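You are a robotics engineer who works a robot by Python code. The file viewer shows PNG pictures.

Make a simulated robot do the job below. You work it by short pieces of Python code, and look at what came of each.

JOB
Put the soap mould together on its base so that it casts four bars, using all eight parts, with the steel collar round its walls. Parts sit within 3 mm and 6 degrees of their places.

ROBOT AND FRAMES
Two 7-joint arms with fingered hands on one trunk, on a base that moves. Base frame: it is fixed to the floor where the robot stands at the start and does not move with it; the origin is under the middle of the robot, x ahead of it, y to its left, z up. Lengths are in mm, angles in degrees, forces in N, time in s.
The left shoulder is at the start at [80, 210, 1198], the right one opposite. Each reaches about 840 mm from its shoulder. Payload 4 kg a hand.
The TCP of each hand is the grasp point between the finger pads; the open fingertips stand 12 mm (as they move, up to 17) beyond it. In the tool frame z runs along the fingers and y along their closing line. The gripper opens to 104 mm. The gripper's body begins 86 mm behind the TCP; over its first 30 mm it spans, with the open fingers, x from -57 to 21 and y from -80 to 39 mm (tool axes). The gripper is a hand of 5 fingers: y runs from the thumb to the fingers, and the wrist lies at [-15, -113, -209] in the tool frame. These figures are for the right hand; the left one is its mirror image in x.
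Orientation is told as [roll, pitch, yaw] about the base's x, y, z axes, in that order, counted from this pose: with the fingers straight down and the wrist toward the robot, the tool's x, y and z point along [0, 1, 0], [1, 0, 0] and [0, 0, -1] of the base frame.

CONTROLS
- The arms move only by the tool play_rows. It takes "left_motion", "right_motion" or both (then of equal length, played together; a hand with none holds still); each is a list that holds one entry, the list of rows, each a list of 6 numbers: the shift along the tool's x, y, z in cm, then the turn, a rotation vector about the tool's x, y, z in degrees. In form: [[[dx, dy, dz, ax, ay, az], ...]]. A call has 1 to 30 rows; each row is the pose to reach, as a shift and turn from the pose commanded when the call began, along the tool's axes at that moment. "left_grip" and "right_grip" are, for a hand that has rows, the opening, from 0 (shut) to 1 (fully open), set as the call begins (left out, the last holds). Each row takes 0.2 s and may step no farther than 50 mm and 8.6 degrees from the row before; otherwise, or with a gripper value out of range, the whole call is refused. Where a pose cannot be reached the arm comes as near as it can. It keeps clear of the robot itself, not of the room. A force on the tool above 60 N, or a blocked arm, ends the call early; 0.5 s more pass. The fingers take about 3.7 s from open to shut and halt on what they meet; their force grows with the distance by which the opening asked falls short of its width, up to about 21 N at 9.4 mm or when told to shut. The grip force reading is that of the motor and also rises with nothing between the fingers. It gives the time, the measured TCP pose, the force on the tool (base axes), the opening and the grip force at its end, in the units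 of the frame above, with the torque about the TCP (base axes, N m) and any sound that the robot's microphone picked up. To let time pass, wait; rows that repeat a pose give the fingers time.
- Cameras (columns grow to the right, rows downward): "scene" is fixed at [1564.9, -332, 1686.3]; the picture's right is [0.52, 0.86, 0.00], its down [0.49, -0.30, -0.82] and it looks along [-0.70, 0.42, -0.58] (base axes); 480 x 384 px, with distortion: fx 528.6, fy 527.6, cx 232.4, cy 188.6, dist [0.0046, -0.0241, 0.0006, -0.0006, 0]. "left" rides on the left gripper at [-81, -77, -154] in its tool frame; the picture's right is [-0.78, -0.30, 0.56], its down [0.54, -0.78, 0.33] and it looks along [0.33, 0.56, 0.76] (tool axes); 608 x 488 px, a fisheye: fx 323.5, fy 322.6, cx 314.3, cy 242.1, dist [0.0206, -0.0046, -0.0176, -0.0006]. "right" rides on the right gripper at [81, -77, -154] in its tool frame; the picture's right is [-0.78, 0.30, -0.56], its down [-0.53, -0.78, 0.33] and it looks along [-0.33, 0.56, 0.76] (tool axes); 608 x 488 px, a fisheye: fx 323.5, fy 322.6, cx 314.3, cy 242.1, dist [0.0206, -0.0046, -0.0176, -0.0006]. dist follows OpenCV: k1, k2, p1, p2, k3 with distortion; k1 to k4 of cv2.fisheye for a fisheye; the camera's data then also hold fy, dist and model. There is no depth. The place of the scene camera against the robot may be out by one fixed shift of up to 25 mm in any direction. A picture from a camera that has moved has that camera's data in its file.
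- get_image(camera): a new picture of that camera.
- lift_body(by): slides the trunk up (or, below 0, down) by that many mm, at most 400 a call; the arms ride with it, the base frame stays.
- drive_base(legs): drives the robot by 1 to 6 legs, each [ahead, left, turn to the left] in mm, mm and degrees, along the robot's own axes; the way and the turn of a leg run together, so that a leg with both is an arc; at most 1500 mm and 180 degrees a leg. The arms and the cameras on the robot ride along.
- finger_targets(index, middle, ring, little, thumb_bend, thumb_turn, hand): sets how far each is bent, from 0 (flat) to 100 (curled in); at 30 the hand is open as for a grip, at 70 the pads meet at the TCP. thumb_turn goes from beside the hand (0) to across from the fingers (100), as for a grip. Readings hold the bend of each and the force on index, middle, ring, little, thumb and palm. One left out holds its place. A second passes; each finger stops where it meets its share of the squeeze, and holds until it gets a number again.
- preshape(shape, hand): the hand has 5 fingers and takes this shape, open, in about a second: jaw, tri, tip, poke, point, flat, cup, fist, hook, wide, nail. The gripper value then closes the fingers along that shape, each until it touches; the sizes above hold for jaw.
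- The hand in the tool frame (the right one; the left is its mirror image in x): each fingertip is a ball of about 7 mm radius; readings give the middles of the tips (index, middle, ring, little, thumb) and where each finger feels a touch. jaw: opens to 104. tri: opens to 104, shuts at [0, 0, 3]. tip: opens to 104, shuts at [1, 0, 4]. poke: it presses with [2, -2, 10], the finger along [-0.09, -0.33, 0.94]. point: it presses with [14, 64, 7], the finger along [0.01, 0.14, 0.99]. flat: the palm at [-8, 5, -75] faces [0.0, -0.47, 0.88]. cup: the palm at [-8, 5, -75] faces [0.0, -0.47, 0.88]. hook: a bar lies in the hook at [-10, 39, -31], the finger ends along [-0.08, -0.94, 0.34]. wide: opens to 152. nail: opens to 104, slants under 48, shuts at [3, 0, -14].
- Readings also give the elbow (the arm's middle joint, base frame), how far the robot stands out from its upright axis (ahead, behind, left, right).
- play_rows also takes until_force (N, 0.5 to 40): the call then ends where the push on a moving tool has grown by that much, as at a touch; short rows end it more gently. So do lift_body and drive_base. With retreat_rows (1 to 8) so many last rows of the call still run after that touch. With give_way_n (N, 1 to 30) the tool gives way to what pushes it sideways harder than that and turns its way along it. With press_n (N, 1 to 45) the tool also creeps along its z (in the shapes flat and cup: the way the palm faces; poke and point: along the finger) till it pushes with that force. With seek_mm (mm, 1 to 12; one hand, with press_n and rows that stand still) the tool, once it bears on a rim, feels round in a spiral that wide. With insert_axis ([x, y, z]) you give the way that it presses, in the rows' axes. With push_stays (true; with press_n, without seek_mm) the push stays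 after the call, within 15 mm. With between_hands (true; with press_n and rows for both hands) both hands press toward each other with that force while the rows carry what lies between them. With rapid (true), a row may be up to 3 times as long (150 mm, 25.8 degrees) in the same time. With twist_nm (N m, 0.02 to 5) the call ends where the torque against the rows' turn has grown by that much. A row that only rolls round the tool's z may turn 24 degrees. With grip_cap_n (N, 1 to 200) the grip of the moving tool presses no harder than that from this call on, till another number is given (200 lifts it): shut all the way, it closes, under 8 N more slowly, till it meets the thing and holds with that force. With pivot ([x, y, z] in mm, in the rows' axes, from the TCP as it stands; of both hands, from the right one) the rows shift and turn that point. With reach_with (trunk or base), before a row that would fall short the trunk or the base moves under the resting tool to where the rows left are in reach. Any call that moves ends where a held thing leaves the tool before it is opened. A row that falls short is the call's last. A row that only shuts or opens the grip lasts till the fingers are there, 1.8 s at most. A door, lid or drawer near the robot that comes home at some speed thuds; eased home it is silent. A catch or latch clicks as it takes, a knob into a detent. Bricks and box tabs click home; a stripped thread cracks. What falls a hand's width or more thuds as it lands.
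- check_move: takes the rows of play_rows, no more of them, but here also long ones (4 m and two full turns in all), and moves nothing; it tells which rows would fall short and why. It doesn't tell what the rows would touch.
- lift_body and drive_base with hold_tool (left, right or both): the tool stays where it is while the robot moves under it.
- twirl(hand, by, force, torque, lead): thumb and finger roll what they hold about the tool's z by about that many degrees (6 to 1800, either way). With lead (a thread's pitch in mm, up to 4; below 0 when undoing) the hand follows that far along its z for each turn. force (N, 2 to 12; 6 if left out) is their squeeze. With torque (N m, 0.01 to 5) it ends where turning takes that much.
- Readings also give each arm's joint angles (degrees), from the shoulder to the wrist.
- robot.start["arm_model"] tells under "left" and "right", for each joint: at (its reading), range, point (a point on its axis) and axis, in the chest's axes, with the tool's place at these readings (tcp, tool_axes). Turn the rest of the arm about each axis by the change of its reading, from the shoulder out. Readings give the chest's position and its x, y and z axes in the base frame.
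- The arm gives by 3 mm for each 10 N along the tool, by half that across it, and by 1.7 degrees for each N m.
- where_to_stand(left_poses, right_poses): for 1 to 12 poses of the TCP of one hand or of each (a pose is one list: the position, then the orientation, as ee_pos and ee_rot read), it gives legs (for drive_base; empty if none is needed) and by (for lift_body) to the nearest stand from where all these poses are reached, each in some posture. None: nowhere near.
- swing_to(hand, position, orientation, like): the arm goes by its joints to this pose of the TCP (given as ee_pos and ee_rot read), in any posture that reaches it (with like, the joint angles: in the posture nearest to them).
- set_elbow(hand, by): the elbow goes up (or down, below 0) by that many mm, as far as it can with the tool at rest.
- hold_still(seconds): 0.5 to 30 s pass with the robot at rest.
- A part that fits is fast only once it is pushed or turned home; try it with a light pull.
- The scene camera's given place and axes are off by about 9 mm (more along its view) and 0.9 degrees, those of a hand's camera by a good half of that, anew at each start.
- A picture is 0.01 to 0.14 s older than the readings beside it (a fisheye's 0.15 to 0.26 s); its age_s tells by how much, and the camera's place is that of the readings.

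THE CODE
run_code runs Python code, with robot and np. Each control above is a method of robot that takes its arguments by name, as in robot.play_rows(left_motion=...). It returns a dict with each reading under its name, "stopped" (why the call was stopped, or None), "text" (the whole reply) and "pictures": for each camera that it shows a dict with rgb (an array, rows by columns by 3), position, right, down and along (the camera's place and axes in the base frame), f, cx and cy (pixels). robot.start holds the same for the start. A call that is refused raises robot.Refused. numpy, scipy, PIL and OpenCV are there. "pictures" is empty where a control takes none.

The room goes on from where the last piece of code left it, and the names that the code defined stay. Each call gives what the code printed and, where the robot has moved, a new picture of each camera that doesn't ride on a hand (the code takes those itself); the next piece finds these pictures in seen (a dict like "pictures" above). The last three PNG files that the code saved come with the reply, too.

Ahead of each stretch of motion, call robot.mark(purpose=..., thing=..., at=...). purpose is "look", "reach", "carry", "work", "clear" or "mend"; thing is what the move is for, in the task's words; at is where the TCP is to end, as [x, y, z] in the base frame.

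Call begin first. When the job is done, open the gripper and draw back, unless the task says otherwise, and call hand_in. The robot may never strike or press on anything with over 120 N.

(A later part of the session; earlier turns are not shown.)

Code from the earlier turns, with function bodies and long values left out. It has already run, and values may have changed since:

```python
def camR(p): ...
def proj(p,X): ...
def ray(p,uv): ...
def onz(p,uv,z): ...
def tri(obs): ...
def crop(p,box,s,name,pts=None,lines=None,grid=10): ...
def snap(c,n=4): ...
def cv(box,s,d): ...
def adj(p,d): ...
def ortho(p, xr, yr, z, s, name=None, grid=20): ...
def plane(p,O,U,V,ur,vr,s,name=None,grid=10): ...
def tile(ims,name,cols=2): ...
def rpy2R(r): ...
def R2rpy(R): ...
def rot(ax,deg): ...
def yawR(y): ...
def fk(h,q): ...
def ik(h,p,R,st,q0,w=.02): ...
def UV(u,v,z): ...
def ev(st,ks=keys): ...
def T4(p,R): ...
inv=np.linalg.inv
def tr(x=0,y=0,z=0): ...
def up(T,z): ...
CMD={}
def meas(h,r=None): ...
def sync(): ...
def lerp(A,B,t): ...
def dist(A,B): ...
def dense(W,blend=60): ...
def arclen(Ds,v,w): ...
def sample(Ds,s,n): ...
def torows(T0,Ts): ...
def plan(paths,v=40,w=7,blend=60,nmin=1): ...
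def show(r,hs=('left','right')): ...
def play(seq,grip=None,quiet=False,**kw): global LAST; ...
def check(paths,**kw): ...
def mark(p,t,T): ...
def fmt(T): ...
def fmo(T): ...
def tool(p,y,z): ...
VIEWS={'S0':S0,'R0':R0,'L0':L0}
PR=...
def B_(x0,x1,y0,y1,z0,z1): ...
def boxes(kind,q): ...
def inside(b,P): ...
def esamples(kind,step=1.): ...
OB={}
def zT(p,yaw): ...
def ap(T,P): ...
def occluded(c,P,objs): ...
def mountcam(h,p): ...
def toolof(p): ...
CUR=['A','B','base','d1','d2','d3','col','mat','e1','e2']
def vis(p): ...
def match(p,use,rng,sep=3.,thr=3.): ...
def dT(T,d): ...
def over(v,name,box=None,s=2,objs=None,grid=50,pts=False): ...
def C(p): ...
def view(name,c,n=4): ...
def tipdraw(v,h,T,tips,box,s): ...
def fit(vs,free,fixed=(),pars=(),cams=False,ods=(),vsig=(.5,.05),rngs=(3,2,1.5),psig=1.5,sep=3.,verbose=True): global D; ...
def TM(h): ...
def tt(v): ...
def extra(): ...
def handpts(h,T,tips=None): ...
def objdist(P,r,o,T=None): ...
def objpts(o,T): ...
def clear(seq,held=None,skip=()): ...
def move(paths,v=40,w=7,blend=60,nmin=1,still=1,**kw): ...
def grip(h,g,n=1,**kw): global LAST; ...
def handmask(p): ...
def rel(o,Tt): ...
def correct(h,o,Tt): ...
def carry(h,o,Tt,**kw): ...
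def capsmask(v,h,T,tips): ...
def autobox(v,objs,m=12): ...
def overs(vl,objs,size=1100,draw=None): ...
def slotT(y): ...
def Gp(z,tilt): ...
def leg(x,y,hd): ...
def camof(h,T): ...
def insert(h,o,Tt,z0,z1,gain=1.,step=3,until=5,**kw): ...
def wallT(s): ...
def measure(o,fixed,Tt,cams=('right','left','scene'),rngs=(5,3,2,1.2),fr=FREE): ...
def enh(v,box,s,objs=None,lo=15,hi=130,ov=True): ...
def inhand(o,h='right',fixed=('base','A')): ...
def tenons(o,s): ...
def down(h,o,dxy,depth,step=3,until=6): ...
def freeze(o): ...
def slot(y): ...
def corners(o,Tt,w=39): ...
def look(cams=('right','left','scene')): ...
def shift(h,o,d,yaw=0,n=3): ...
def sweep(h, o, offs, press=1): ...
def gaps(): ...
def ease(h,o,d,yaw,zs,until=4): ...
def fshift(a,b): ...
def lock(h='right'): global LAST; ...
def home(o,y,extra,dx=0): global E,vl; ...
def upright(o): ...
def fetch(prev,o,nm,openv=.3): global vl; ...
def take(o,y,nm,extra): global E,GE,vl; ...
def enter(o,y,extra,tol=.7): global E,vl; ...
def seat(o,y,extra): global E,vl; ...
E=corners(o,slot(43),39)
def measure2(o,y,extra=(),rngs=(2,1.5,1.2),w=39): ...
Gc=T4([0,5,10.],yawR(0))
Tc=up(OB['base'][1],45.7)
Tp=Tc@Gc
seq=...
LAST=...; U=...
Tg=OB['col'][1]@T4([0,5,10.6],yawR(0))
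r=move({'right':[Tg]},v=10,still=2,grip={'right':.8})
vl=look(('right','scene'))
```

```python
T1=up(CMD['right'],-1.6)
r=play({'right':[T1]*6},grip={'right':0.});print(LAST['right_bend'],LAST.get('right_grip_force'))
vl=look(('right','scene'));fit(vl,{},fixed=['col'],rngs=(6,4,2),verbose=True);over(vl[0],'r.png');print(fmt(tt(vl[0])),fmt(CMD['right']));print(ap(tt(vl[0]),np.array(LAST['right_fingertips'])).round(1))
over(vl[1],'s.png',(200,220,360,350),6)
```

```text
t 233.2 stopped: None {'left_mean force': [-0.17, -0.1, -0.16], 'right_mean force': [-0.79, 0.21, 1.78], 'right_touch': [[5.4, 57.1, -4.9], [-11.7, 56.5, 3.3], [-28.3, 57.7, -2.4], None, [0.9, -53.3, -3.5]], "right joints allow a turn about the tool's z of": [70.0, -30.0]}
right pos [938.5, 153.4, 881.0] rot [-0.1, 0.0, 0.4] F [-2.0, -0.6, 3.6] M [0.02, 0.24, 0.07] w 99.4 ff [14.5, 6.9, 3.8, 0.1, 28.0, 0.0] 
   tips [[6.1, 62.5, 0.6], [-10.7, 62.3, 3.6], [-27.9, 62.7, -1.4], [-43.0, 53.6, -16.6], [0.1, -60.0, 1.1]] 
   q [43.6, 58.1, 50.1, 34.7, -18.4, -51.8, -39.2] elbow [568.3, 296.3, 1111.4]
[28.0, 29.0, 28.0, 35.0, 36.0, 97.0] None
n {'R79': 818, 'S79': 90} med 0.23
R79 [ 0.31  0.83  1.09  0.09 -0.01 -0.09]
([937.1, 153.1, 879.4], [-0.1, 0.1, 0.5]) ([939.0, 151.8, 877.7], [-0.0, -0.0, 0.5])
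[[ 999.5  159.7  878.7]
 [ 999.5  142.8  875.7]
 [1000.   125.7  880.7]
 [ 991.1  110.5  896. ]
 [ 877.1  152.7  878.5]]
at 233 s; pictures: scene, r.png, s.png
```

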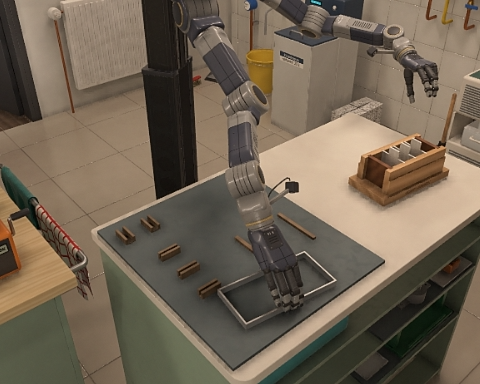

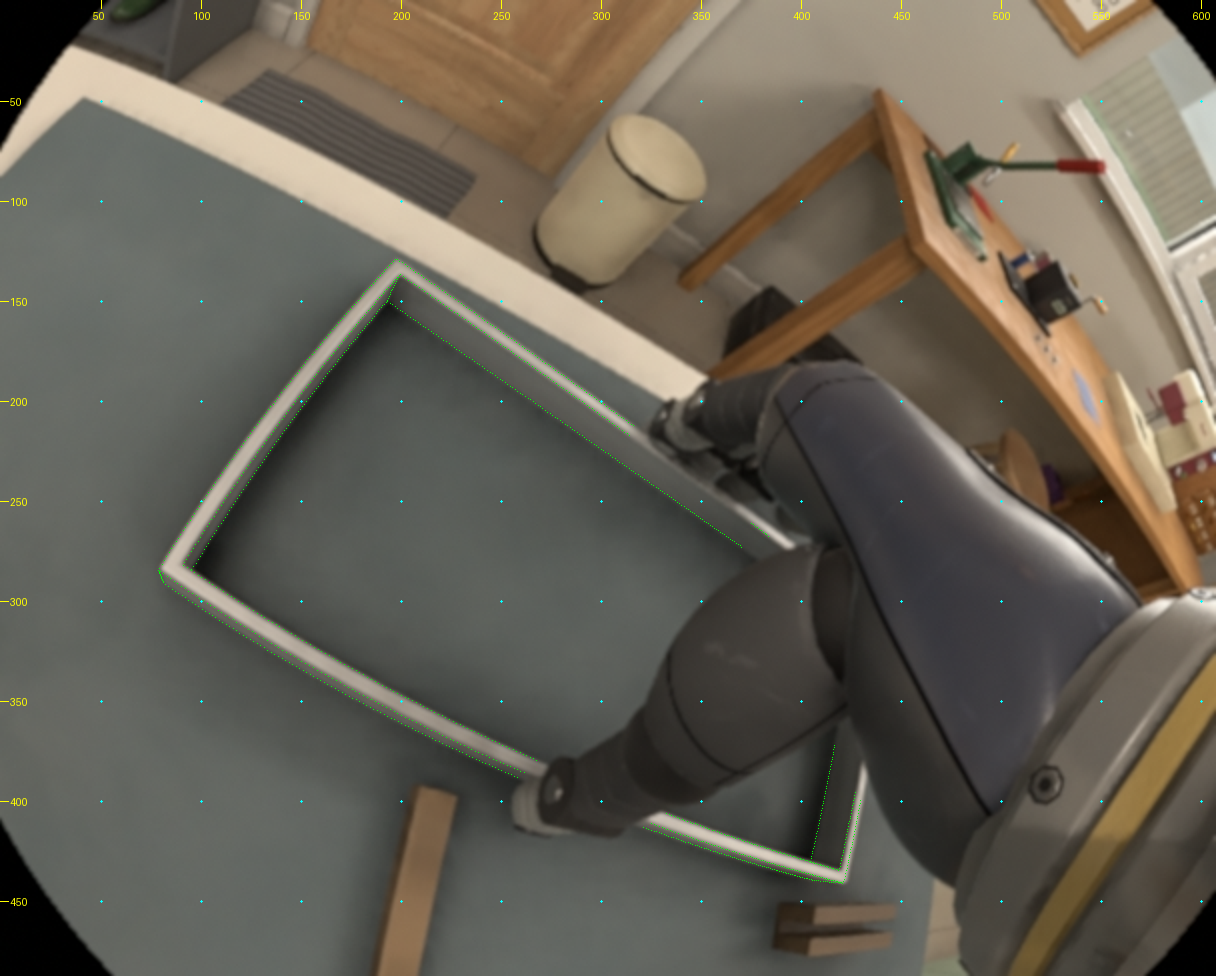

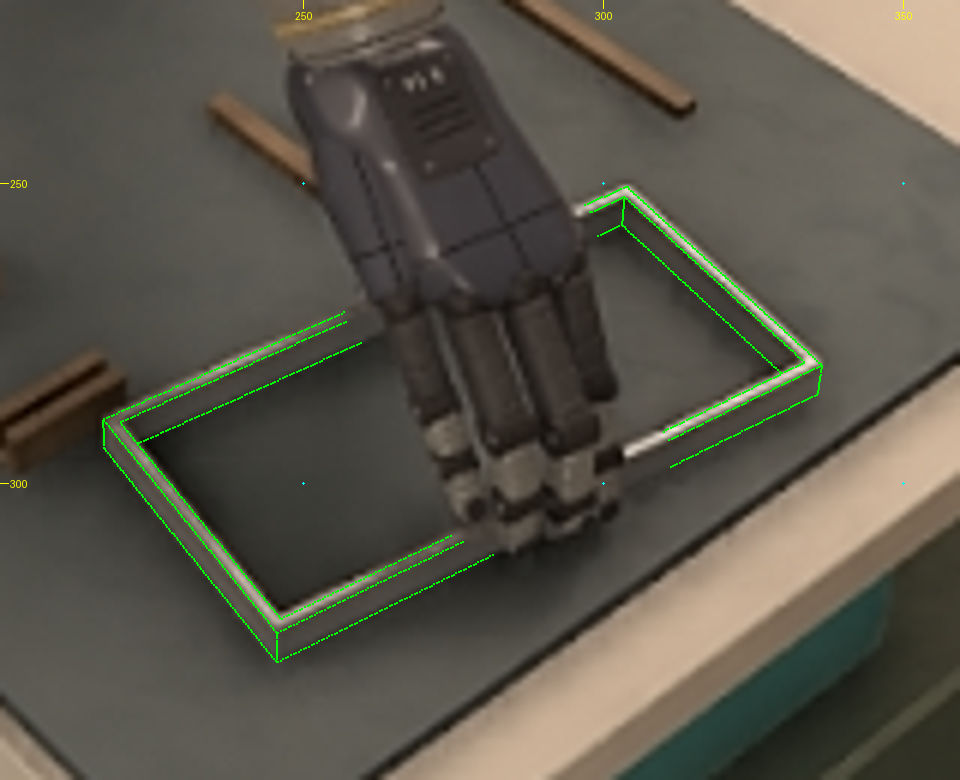

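```python
LAST=robot.finger_targets(little=8,hand='right');show(LAST,['right'])
if LAST['right_finger forces'][4]>12:
    GE=inv(tt(vl[0]))@OB['col'][1];print(fmt(inv(GE)))
    mark('carry','steel collar',Tc@inv(GE))
    T0=CMD['right'].copy()
    r=play({'right':[up(T0,z) for z in (4,10,18,26,30,30,30)]})
    vl=look(('right','scene'));OB['col'][1]=tt(vl[0])@GE
    fit(vl,{'col':[2,2,2,2,2,1]},rngs=(6,4,2,1.2));print(fmt(inv(inv(tt(vl[0]))@OB['col'][1])))
    over(vl[0],'r.png');over(vl[1],'s.png',(200,210,360,340),6)
```

```text
t 234.2 stopped: None {'left_mean force': [0.01, 0.21, -0.12], 'right_mean force': [-1.54, -0.75, 3.61], 'right_touch': [[7.4, 57.0, -5.0], [-10.8, 57.7, 2.8], [-28.8, 56.2, -2.9], None, [0.9, -55.6, -4.9]]}
right pos [939.0, 153.4, 880.8] rot [-0.1, 0.0, 0.4] F [-1.7, 0.4, 2.5] M [0.02, 0.02, 0.06] w 108.0 ff [13.5, 7.0, 3.6, 0.0, 25.3, 0.0] 
   tips [[6.2, 61.7, 1.7], [-11.2, 60.6, 3.4], [-28.5, 61.7, -0.2], [-49.0, 65.1, -25.1], [1.5, -60.1, 0.9]] 
   q [43.6, 58.2, 50.1, 34.5, -18.5, -51.8, -39.1] elbow [568.3, 293.1, 1112.4]
([-1.9, 6.3, 10.7], [-0.1, 0.1, 0.0])
t 235.7 stopped: None {'left_mean force': [0.37, 0.03, 0.09], 'right_mean force': [0.11, -0.1, -2.94], 'right_touch': [[7.6, 56.8, -3.7], [-10.3, 57.0, 2.5], [-28.7, 55.7, -1.9], None, [0.5, -54.6, -4.2]], "right joints allow a turn about the tool's z of": [70.0, -30.0]}
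right pos [938.7, 152.9, 908.6] rot [-0.2, -0.2, 0.2] F [-0.3, 0.9, -4.5] M [0.01, 0.01, -0.03] w 107.7 ff [13.2, 6.9, 3.8, 0.0, 23.7, 0.0] 
   tips [[6.2, 61.7, 1.7], [-11.2, 60.6, 3.4], [-28.5, 61.1, -0.1], [-48.8, 66.7, -24.7], [1.1, -61.0, 1.0]] 
   q [41.4, 59.4, 51.2, 39.8, -19.8, -56.4, -39.0] elbow [572.6, 308.7, 1117.1]
n {'R80': 655, 'S80': 88} med 0.23
col ([939.8, 147.7, 897.7], [-0.23, -0.05, -0.02]) sd [0.49 0.43 0.57 0.12 0.16 0.07]
R80 [ 0.83  1.32  0.51 -0.02  0.02  0.  ]
([-1.3, 6.2, 10.6], [0.1, 0.2, 0.2])
at 236 s; pictures: scene, r.png, s.png
```

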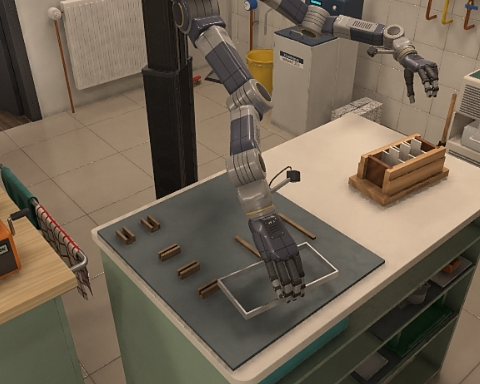

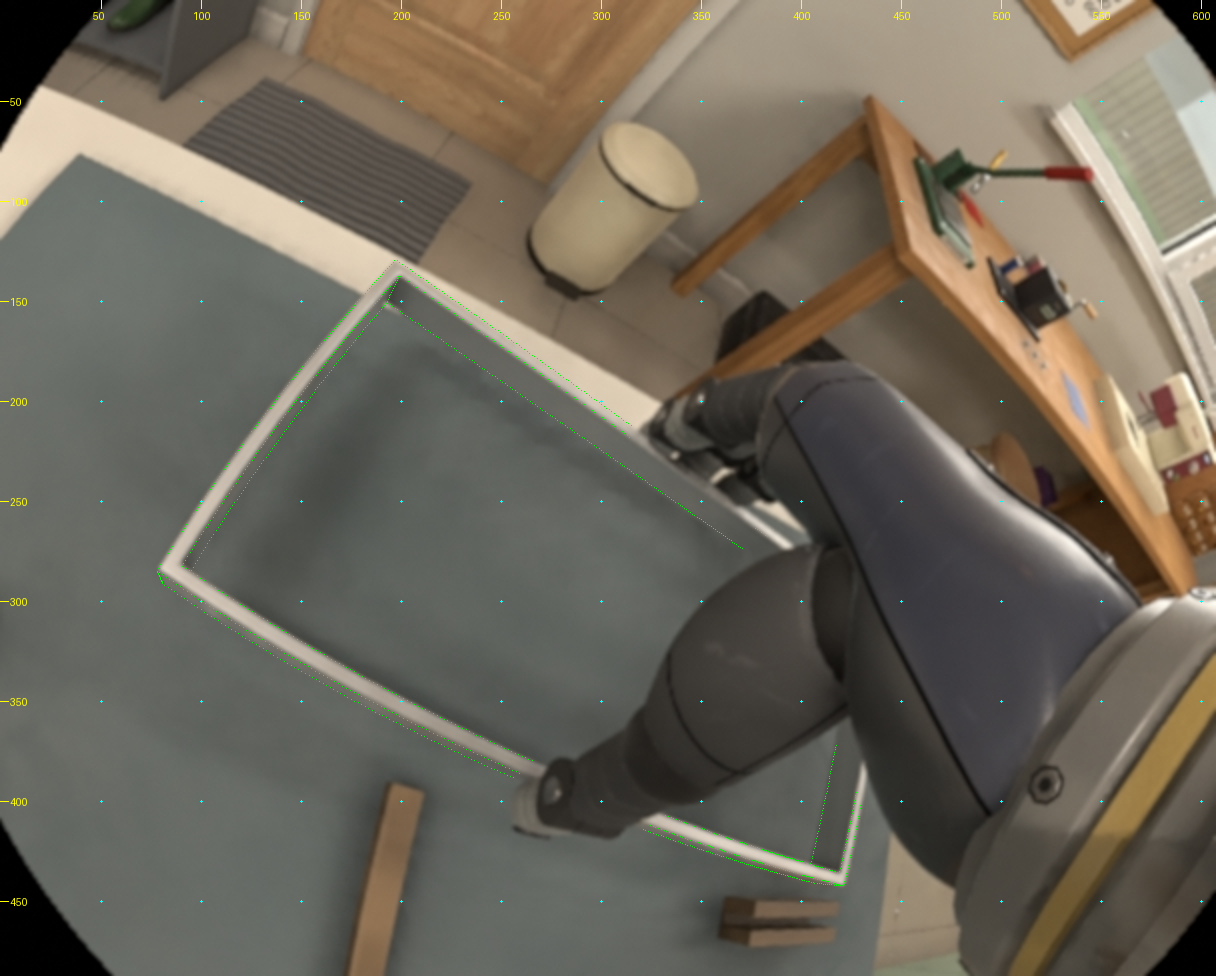

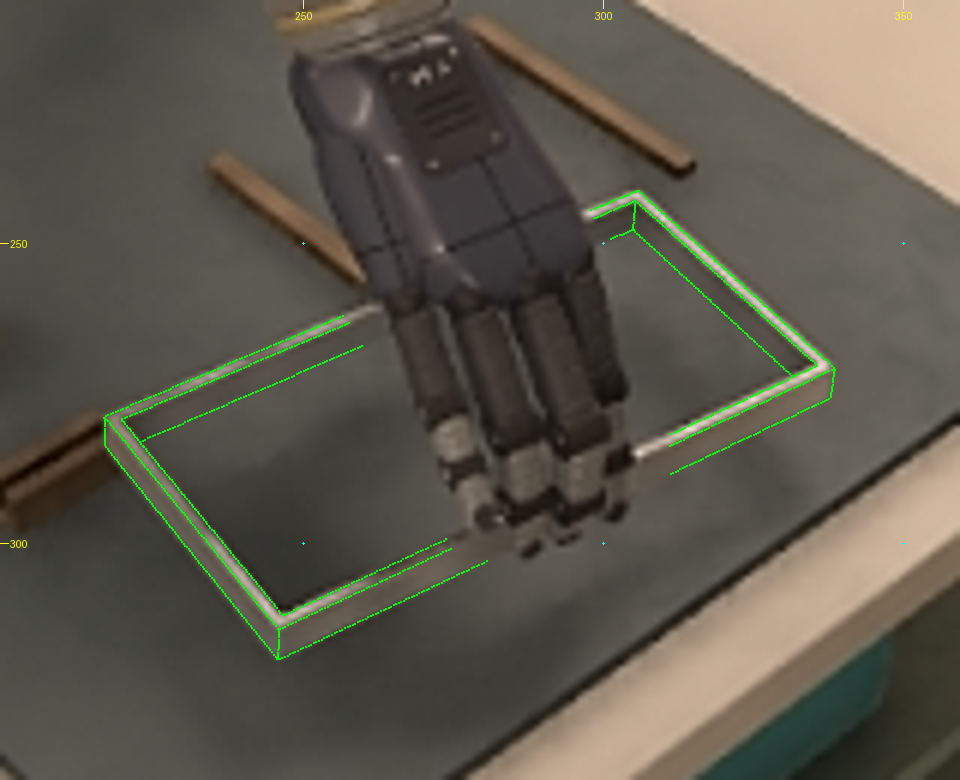

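```python
GE=inv(tt(vl[0]))@OB['col'][1]
Th=up(OB['base'][1],75)@inv(GE)
U=tr(-8,30,105)@CMD['right']
path={'right':[U,up(Th,62),Th]};kw=dict(v=34,w=8,blend=45)
sq=plan(path,**kw)
for T in sq['right']: print(fmo(T@GE)[0],end=' ')
clear(sq,('right','col',GE));r=check(path,**kw)
def colc():
    Rl=inv(OB['base'][1])@OB['col'][1];a,b=PR['cW']-PR['cT'],PR['cL']-PR['cT']
    P=np.array([[sx*a,sy*b,0] for sy in(-1,1) for sx in(-1,1)]);Q=ap(Rl,P);Q[:,:2]-=P[:,:2];print('  corners (-y near, -y far, +y near, +y far)',Q.round(2).tolist());return Q
def measure3(rngs=(2,1.5,1.2),pars=()):
    global vl,E
    pv=[v for v in VIEWS if v[0]=='L' and 'M' in VIEWS[v]][-1];vl=look();VIEWS[vl[1]]['d']=VIEWS[pv]['d'].copy();OB['col'][1]=meas('right')@GE
    rest=['base','e1','e2','d1','d2','d3']
    fit(vl,{},fixed=rest+['A','B'],rngs=(4,2.5),verbose=False);OB['col'][1]=tt(vl[0])@GE
    fit(vl,{'col':[.8,.8,.7,.4,.4,.4],'A':[.3,.5,.1,.05,.6,.3],'B':[.3,.5,.1,.05,.6,.3]},fixed=rest,rngs=rngs,pars=pars,verbose=bool(pars))
    rel('A',wallT(1));rel('B',wallT(-1));gaps();rel('col',OB['base'][1]);print('  tool',fmt(tt(vl[0])),LAST['right_finger forces'],'n',[sum(len(m[1]) for m in VIEWS[v]['M'] if m[0]=='col') for v in vl],'grip',fmt(inv(OB['col'][1])@tt(vl[0])));E=colc()
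```

```text
[939.6, 148.5, 907.5] [938.0, 154.5, 928.2] [935.7, 163.3, 959.3] [931.2, 178.4, 987.3] [922.4, 205.4, 1002.0] [912.2, 236.0, 1004.2] [901.9, 266.8, 1005.3] [891.6, 297.5, 1006.4] [881.3, 328.3, 1007.5] [871.1, 359.0, 1008.6] [860.8, 389.8, 1009.7] [850.5, 420.5, 1010.7] [840.2, 451.2, 1011.8] [829.9, 482.0, 1012.9] [819.7, 512.7, 1014.0] [809.4, 543.5, 1015.1] [799.1, 574.2, 1016.2] [788.8, 605.0, 1017.2] [778.5, 635.7, 1018.3] [768.4, 666.1, 1015.1] [762.8, 682.8, 990.4] [762.7, 682.9, 968.8] [762.7, 682.9, 958.0] clear 23 {'right-table': (39.7, 0), 'held-table': (39.1, 0), 'right-A': (7.7, 22), 'held-A': (5.0, 22), 'held-B': (4.9, 22), 'held-d1': (13.7, 22), 'held-d2': (13.9, 22), 'held-d3': (13.7, 22), 'right-B': (11.1, 22), 'right-d1': (25.6, 22), 'right-d2': (17.2, 22), 'right-d3': (31.4, 22), 'held-e1': (13.7, 22), 'held-e2': (13.7, 22)}
23 rows: every row is in reach
right fingertips at the last pose, as now bent (base frame): [[824.0, 700.0, 967.0], [824.0, 683.0, 965.0], [825.0, 666.0, 968.0], [831.0, 645.0, 993.0], [702.0, 690.0, 967.0]]
at 236 s; pictures: scene
```

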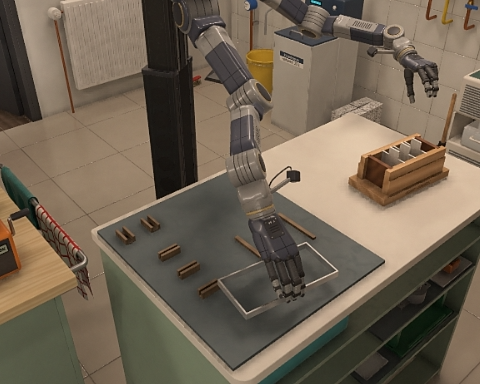

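```python
mark('carry','steel collar',Tc@inv(GE))
r=move(path,still=2,**kw)
measure3(rngs=(3,2,1.5,1.2))
over(vl[0],'r.png',(50,100,460,470),3);over(vl[1],'l.png',(360,60,608,320),4);over(vl[2],'s.png',(335,100,465,215),8)
```

```text
t 241.4 stopped: None {'left_mean force': [0.19, 0.05, -0.13], 'right_mean force': [0.13, -0.1, -3.06], 'right_touch': [[7.2, 57.1, -3.7], [-11.7, 55.7, 2.4], [-27.7, 55.4, -1.2], None, [1.1, -54.6, -4.9]], "right joints allow a turn about the tool's z of": [50.0, -110.0]}
right pos [763.2, 691.0, 969.1] rot [-0.1, 0.0, 2.4] F [0.8, 0.0, -2.2] M [0.03, 0.03, -0.01] w 107.3 ff [13.1, 6.7, 3.7, 0.1, 23.4, 0.0] 
   tips [[6.2, 61.7, 1.7], [-11.2, 60.6, 3.4], [-28.5, 61.1, -0.1], [-49.8, 66.4, -27.1], [0.7, -59.6, 0.8]] 
   q [-25.9, 54.0, 37.0, 57.7, -49.8, -71.7, 32.9] elbow [402.2, 516.0, 1094.6]
A rel to place: d [ 0.4  -0.28 -0.12] rot [-0.02 -0.55 -0.12]
B rel to place: d [-0.28 -0.12 -0.11] rot [-0.15  0.67 -0.13]
top gaps [69.8  69.79 69.78]
col rel to place: d [ 1.61  4.34 73.4 ] rot [-0.03  0.29 -0.4 ]
  tool ([763.0, 693.2, 966.6], [-0.2, 0.2, 2.3]) [13.1, 6.7, 3.7, 0.1, 23.4, 0.0] n [710, 97, 30] grip ([-1.0, 5.9, 10.2], [-0.1, -0.1, 0.2])
  corners (-y near, -y far, +y near, +y far) [[0.83, 4.7, 73.73], [0.83, 3.98, 73.2], [2.38, 4.7, 73.61], [2.38, 3.97, 73.08]]
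at 241 s; pictures: scene, r.png, l.png, s.png
```

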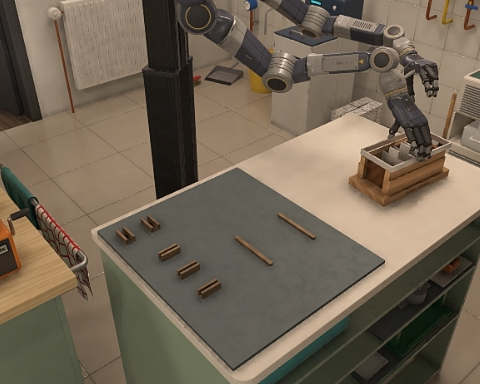

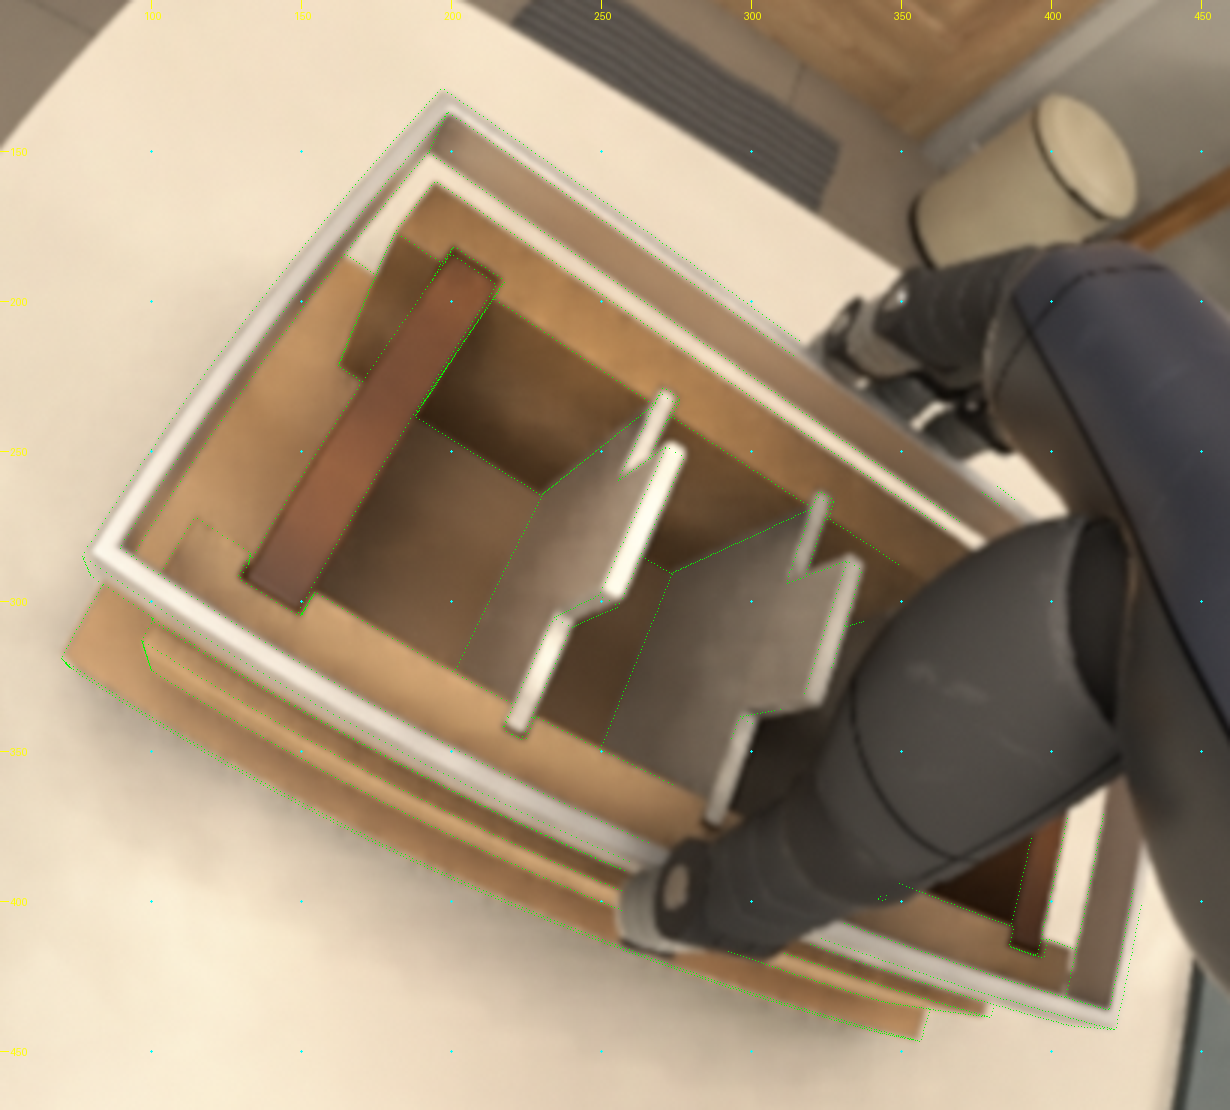

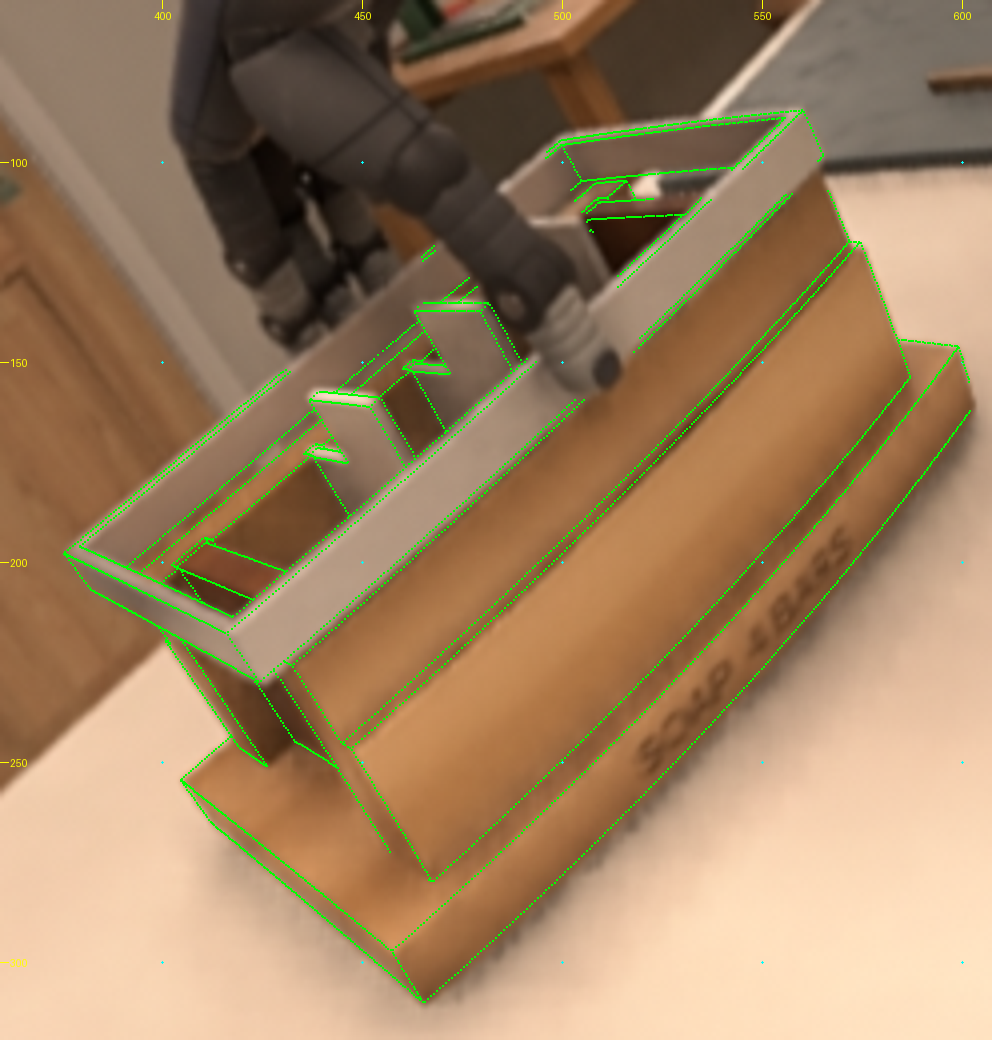

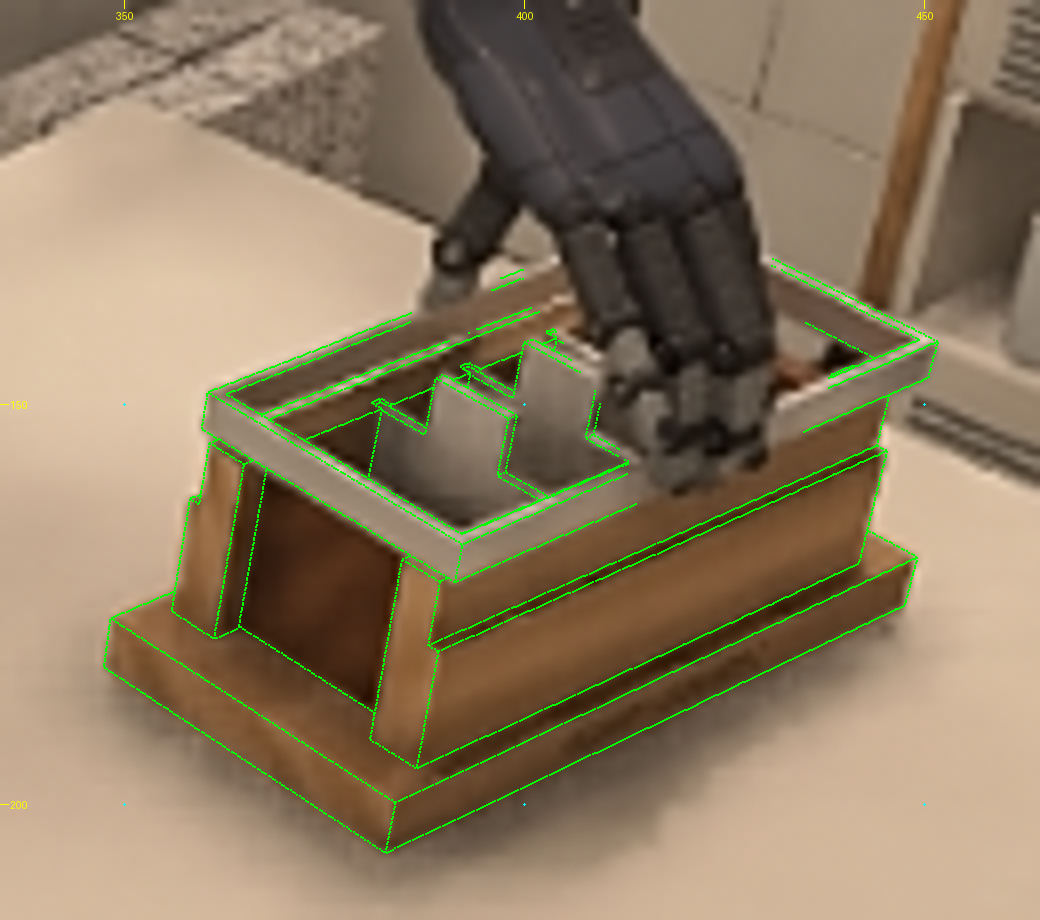

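```python
rest=['base','e1','e2','d1','d2','d3']
PRsave=dict(PR)
fit(vl,{'col':[2,2,2,1,1,1],'A':[.3,.5,.1,.05,.6,.3],'B':[.3,.5,.1,.05,.6,.3]},fixed=rest,rngs=(2,1.5,1.2),pars=['cL','cW','cT','cH','Lh','T2'],vsig=(2,.3))
rel('A',wallT(1));rel('B',wallT(-1));gaps();rel('col',OB['base'][1]);E=colc();print(fmt(tt(vl[0])),fmt(inv(OB['col'][1])@tt(vl[0])))
over(vl[0],'a.png',(160,120,250,210),10);over(vl[0],'b.png',(65,240,165,330),10);over(vl[0],'c.png',(340,360,440,455),10)
```

```text
n {'R81': 1553, 'L81': 649, 'S81': 195} med 0.16
col ([763.4, 687.1, 956.0], [0.03, 0.22, 2.22]) sd [0.16 0.16 0.2  0.09 0.18 0.08]
A ([798.5, 684.5, 882.8], [90.98, -0.05, -87.52]) sd [0.19 0.15 0.09 0.05 0.15 0.1 ]
B ([726.9, 681.4, 882.9], [90.13, 0.22, 92.48]) sd [0.15 0.16 0.09 0.05 0.14 0.08]
cL=114.67(0.19), cW=56.09(0.11), cT=4.05(0.05), cH=14.37(0.12), Lh=109.73(0.15), T2=15.74(0.10)
R81 [-3.04  2.12 -0.9   0.43  0.27  0.19]
L81 [ 1.34 -1.57 -0.11 -0.1   0.06  0.05]
A rel to place: d [ 0.5   0.07 -0.15] rot [-0.05 -0.98 -0.07]
B rel to place: d [-0.56  0.13 -0.11] rot [-0.21  0.14 -0.07]
top gaps [70.31 70.3  70.29]
col rel to place: d [ 0.89  4.2  73.06] rot [ 0.04  0.22 -0.33]
  corners (-y near, -y far, +y near, +y far) [[0.25, 4.51, 73.19], [0.24, 3.9, 72.79], [1.53, 4.5, 73.33], [1.53, 3.9, 72.93]]
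([762.0, 693.2, 966.7], [-0.2, -0.3, 2.3]) ([-1.3, 6.1, 10.6], [-0.2, -0.6, 0.1])
at 241 s; pictures: a.png, b.png, c.png
```

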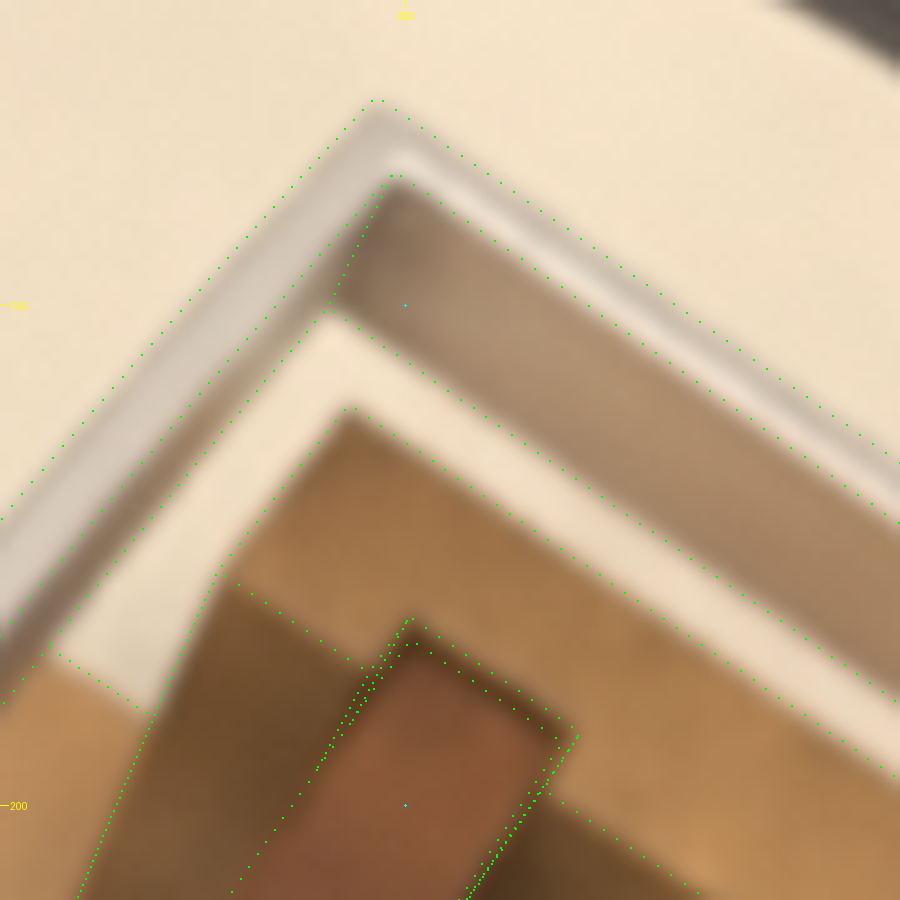

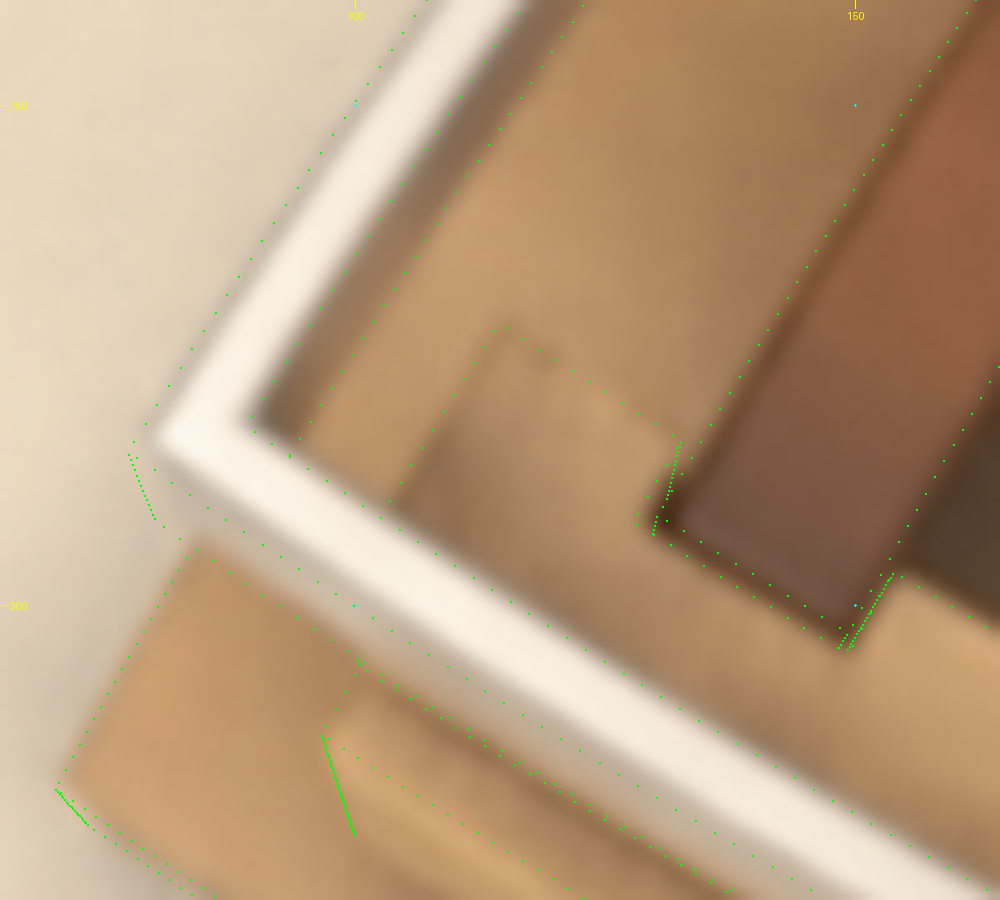

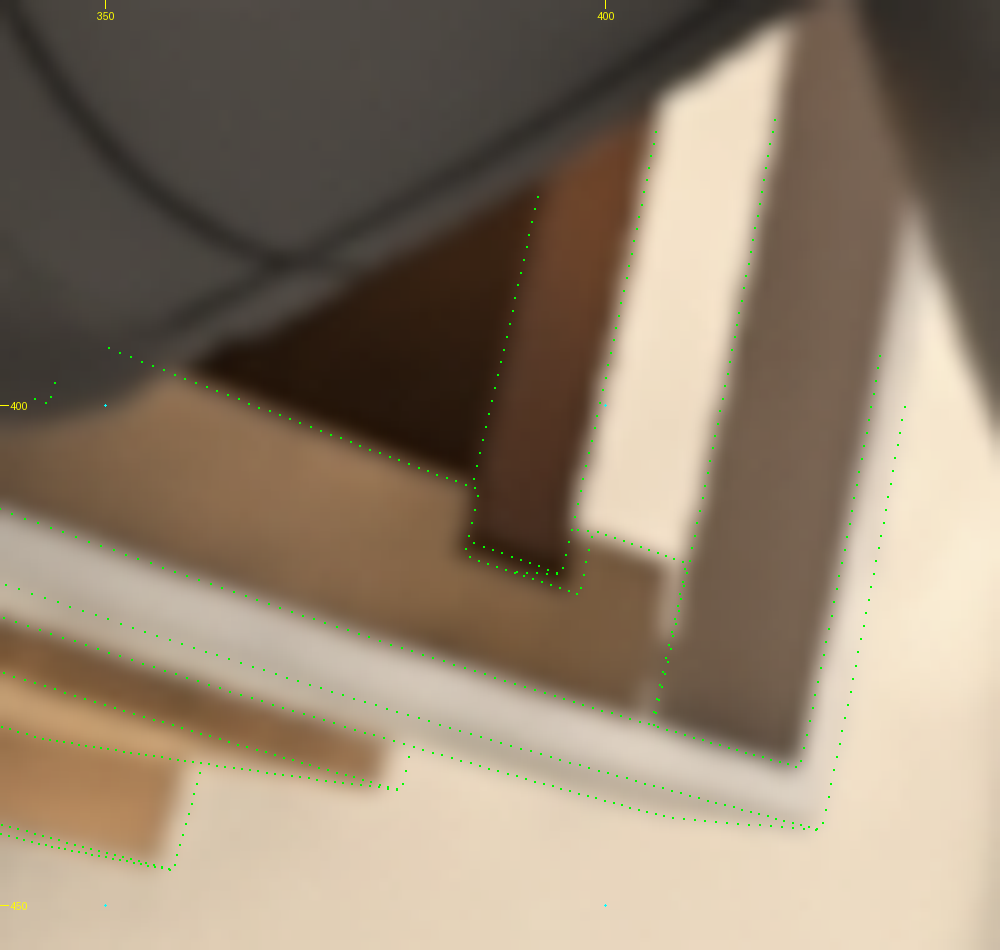

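```python
sv={k:OB[k][1].copy() for k in OB};PR1=dict(PR);dv={v:VIEWS[v]['d'].copy() for v in vl}
sm=[.4,.5,.3,.3,.2,.3]
fit(vl,{'col':[2,2,2,1,1,1],'A':[.3,.5,.1,.05,.6,.3],'B':[.3,.5,.1,.05,.6,.3],'e1':sm,'e2':sm},fixed=['base','d1','d2','d3'],rngs=(3,3,2.5,2,1.5),pars=['cL','cW','cT','cH','Lh','T2','bL','ep','H'],vsig=(3,.5),sep=2.)
rel('A',wallT(1));rel('B',wallT(-1));rel('e1',slot(-92));rel('e2',slot(92));gaps();rel('col',OB['base'][1]);E=colc();print(fmt(tt(vl[0])),fmt(inv(OB['col'][1])@tt(vl[0])))
over(vl[0],'c.png',(340,360,440,455),10);over(vl[1],'a.png',(490,75,608,175),9);over(vl[1],'b.png',(365,170,480,320),7)
```

```text
n {'R81': 1539, 'L81': 800, 'S81': 264} med 0.17
col ([763.3, 687.1, 956.0], [-0.08, 0.1, 2.22]) sd [0.16 0.16 0.17 0.08 0.16 0.08]
A ([798.5, 684.8, 882.8], [91.67, -0.09, -87.49]) sd [0.23 0.16 0.1  0.05 0.21 0.11]
B ([726.8, 681.6, 882.8], [89.87, 0.22, 92.45]) sd [0.17 0.17 0.09 0.05 0.16 0.08]
e1 ([766.6, 591.2, 883.1], [-0.01, -0.11, 92.16]) sd [0.4  0.35 0.25 0.27 0.2  0.29]
e2 ([758.5, 774.7, 883.1], [-0.01, -0.05, 92.15]) sd [0.4  0.28 0.27 0.22 0.2  0.17]
cL=114.68(0.21), cW=56.09(0.12), cT=4.05(0.05), cH=14.42(0.11), Lh=109.42(0.16), T2=15.41(0.11), bL=130.12(0.20), ep=91.05(0.35), H=71.20(0.17)
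R81 [-3.29  2.32 -1.07  0.44  0.33  0.15]
L81 [ 2.68  0.14 -0.69  0.11 -0.17 -0.15]
A rel to place: d [ 0.51  0.28 -0.23] rot [-0.09 -1.67 -0.03]
B rel to place: d [-0.67  0.31 -0.17] rot [-0.21 -0.13 -0.1 ]
e1 rel to place: d [ 1.1  -0.27  0.12] rot [ 0.11 -0.02 -0.24]
e2 rel to place: d [ 0.87 -0.56  0.14] rot [ 0.05 -0.01 -0.26]
top gaps [70.01 69.9  69.81]
col rel to place: d [ 0.7   4.17 73.02] rot [-0.07  0.1  -0.33]
  corners (-y near, -y far, +y near, +y far) [[0.06, 4.47, 73.25], [0.06, 3.87, 73.07], [1.34, 4.47, 72.97], [1.34, 3.86, 72.78]]
([761.7, 693.1, 966.7], [-0.2, -0.4, 2.3]) ([-1.3, 6.1, 10.7], [-0.2, -0.5, 0.1])
at 241 s; pictures: c.png, a.png, b.png
```

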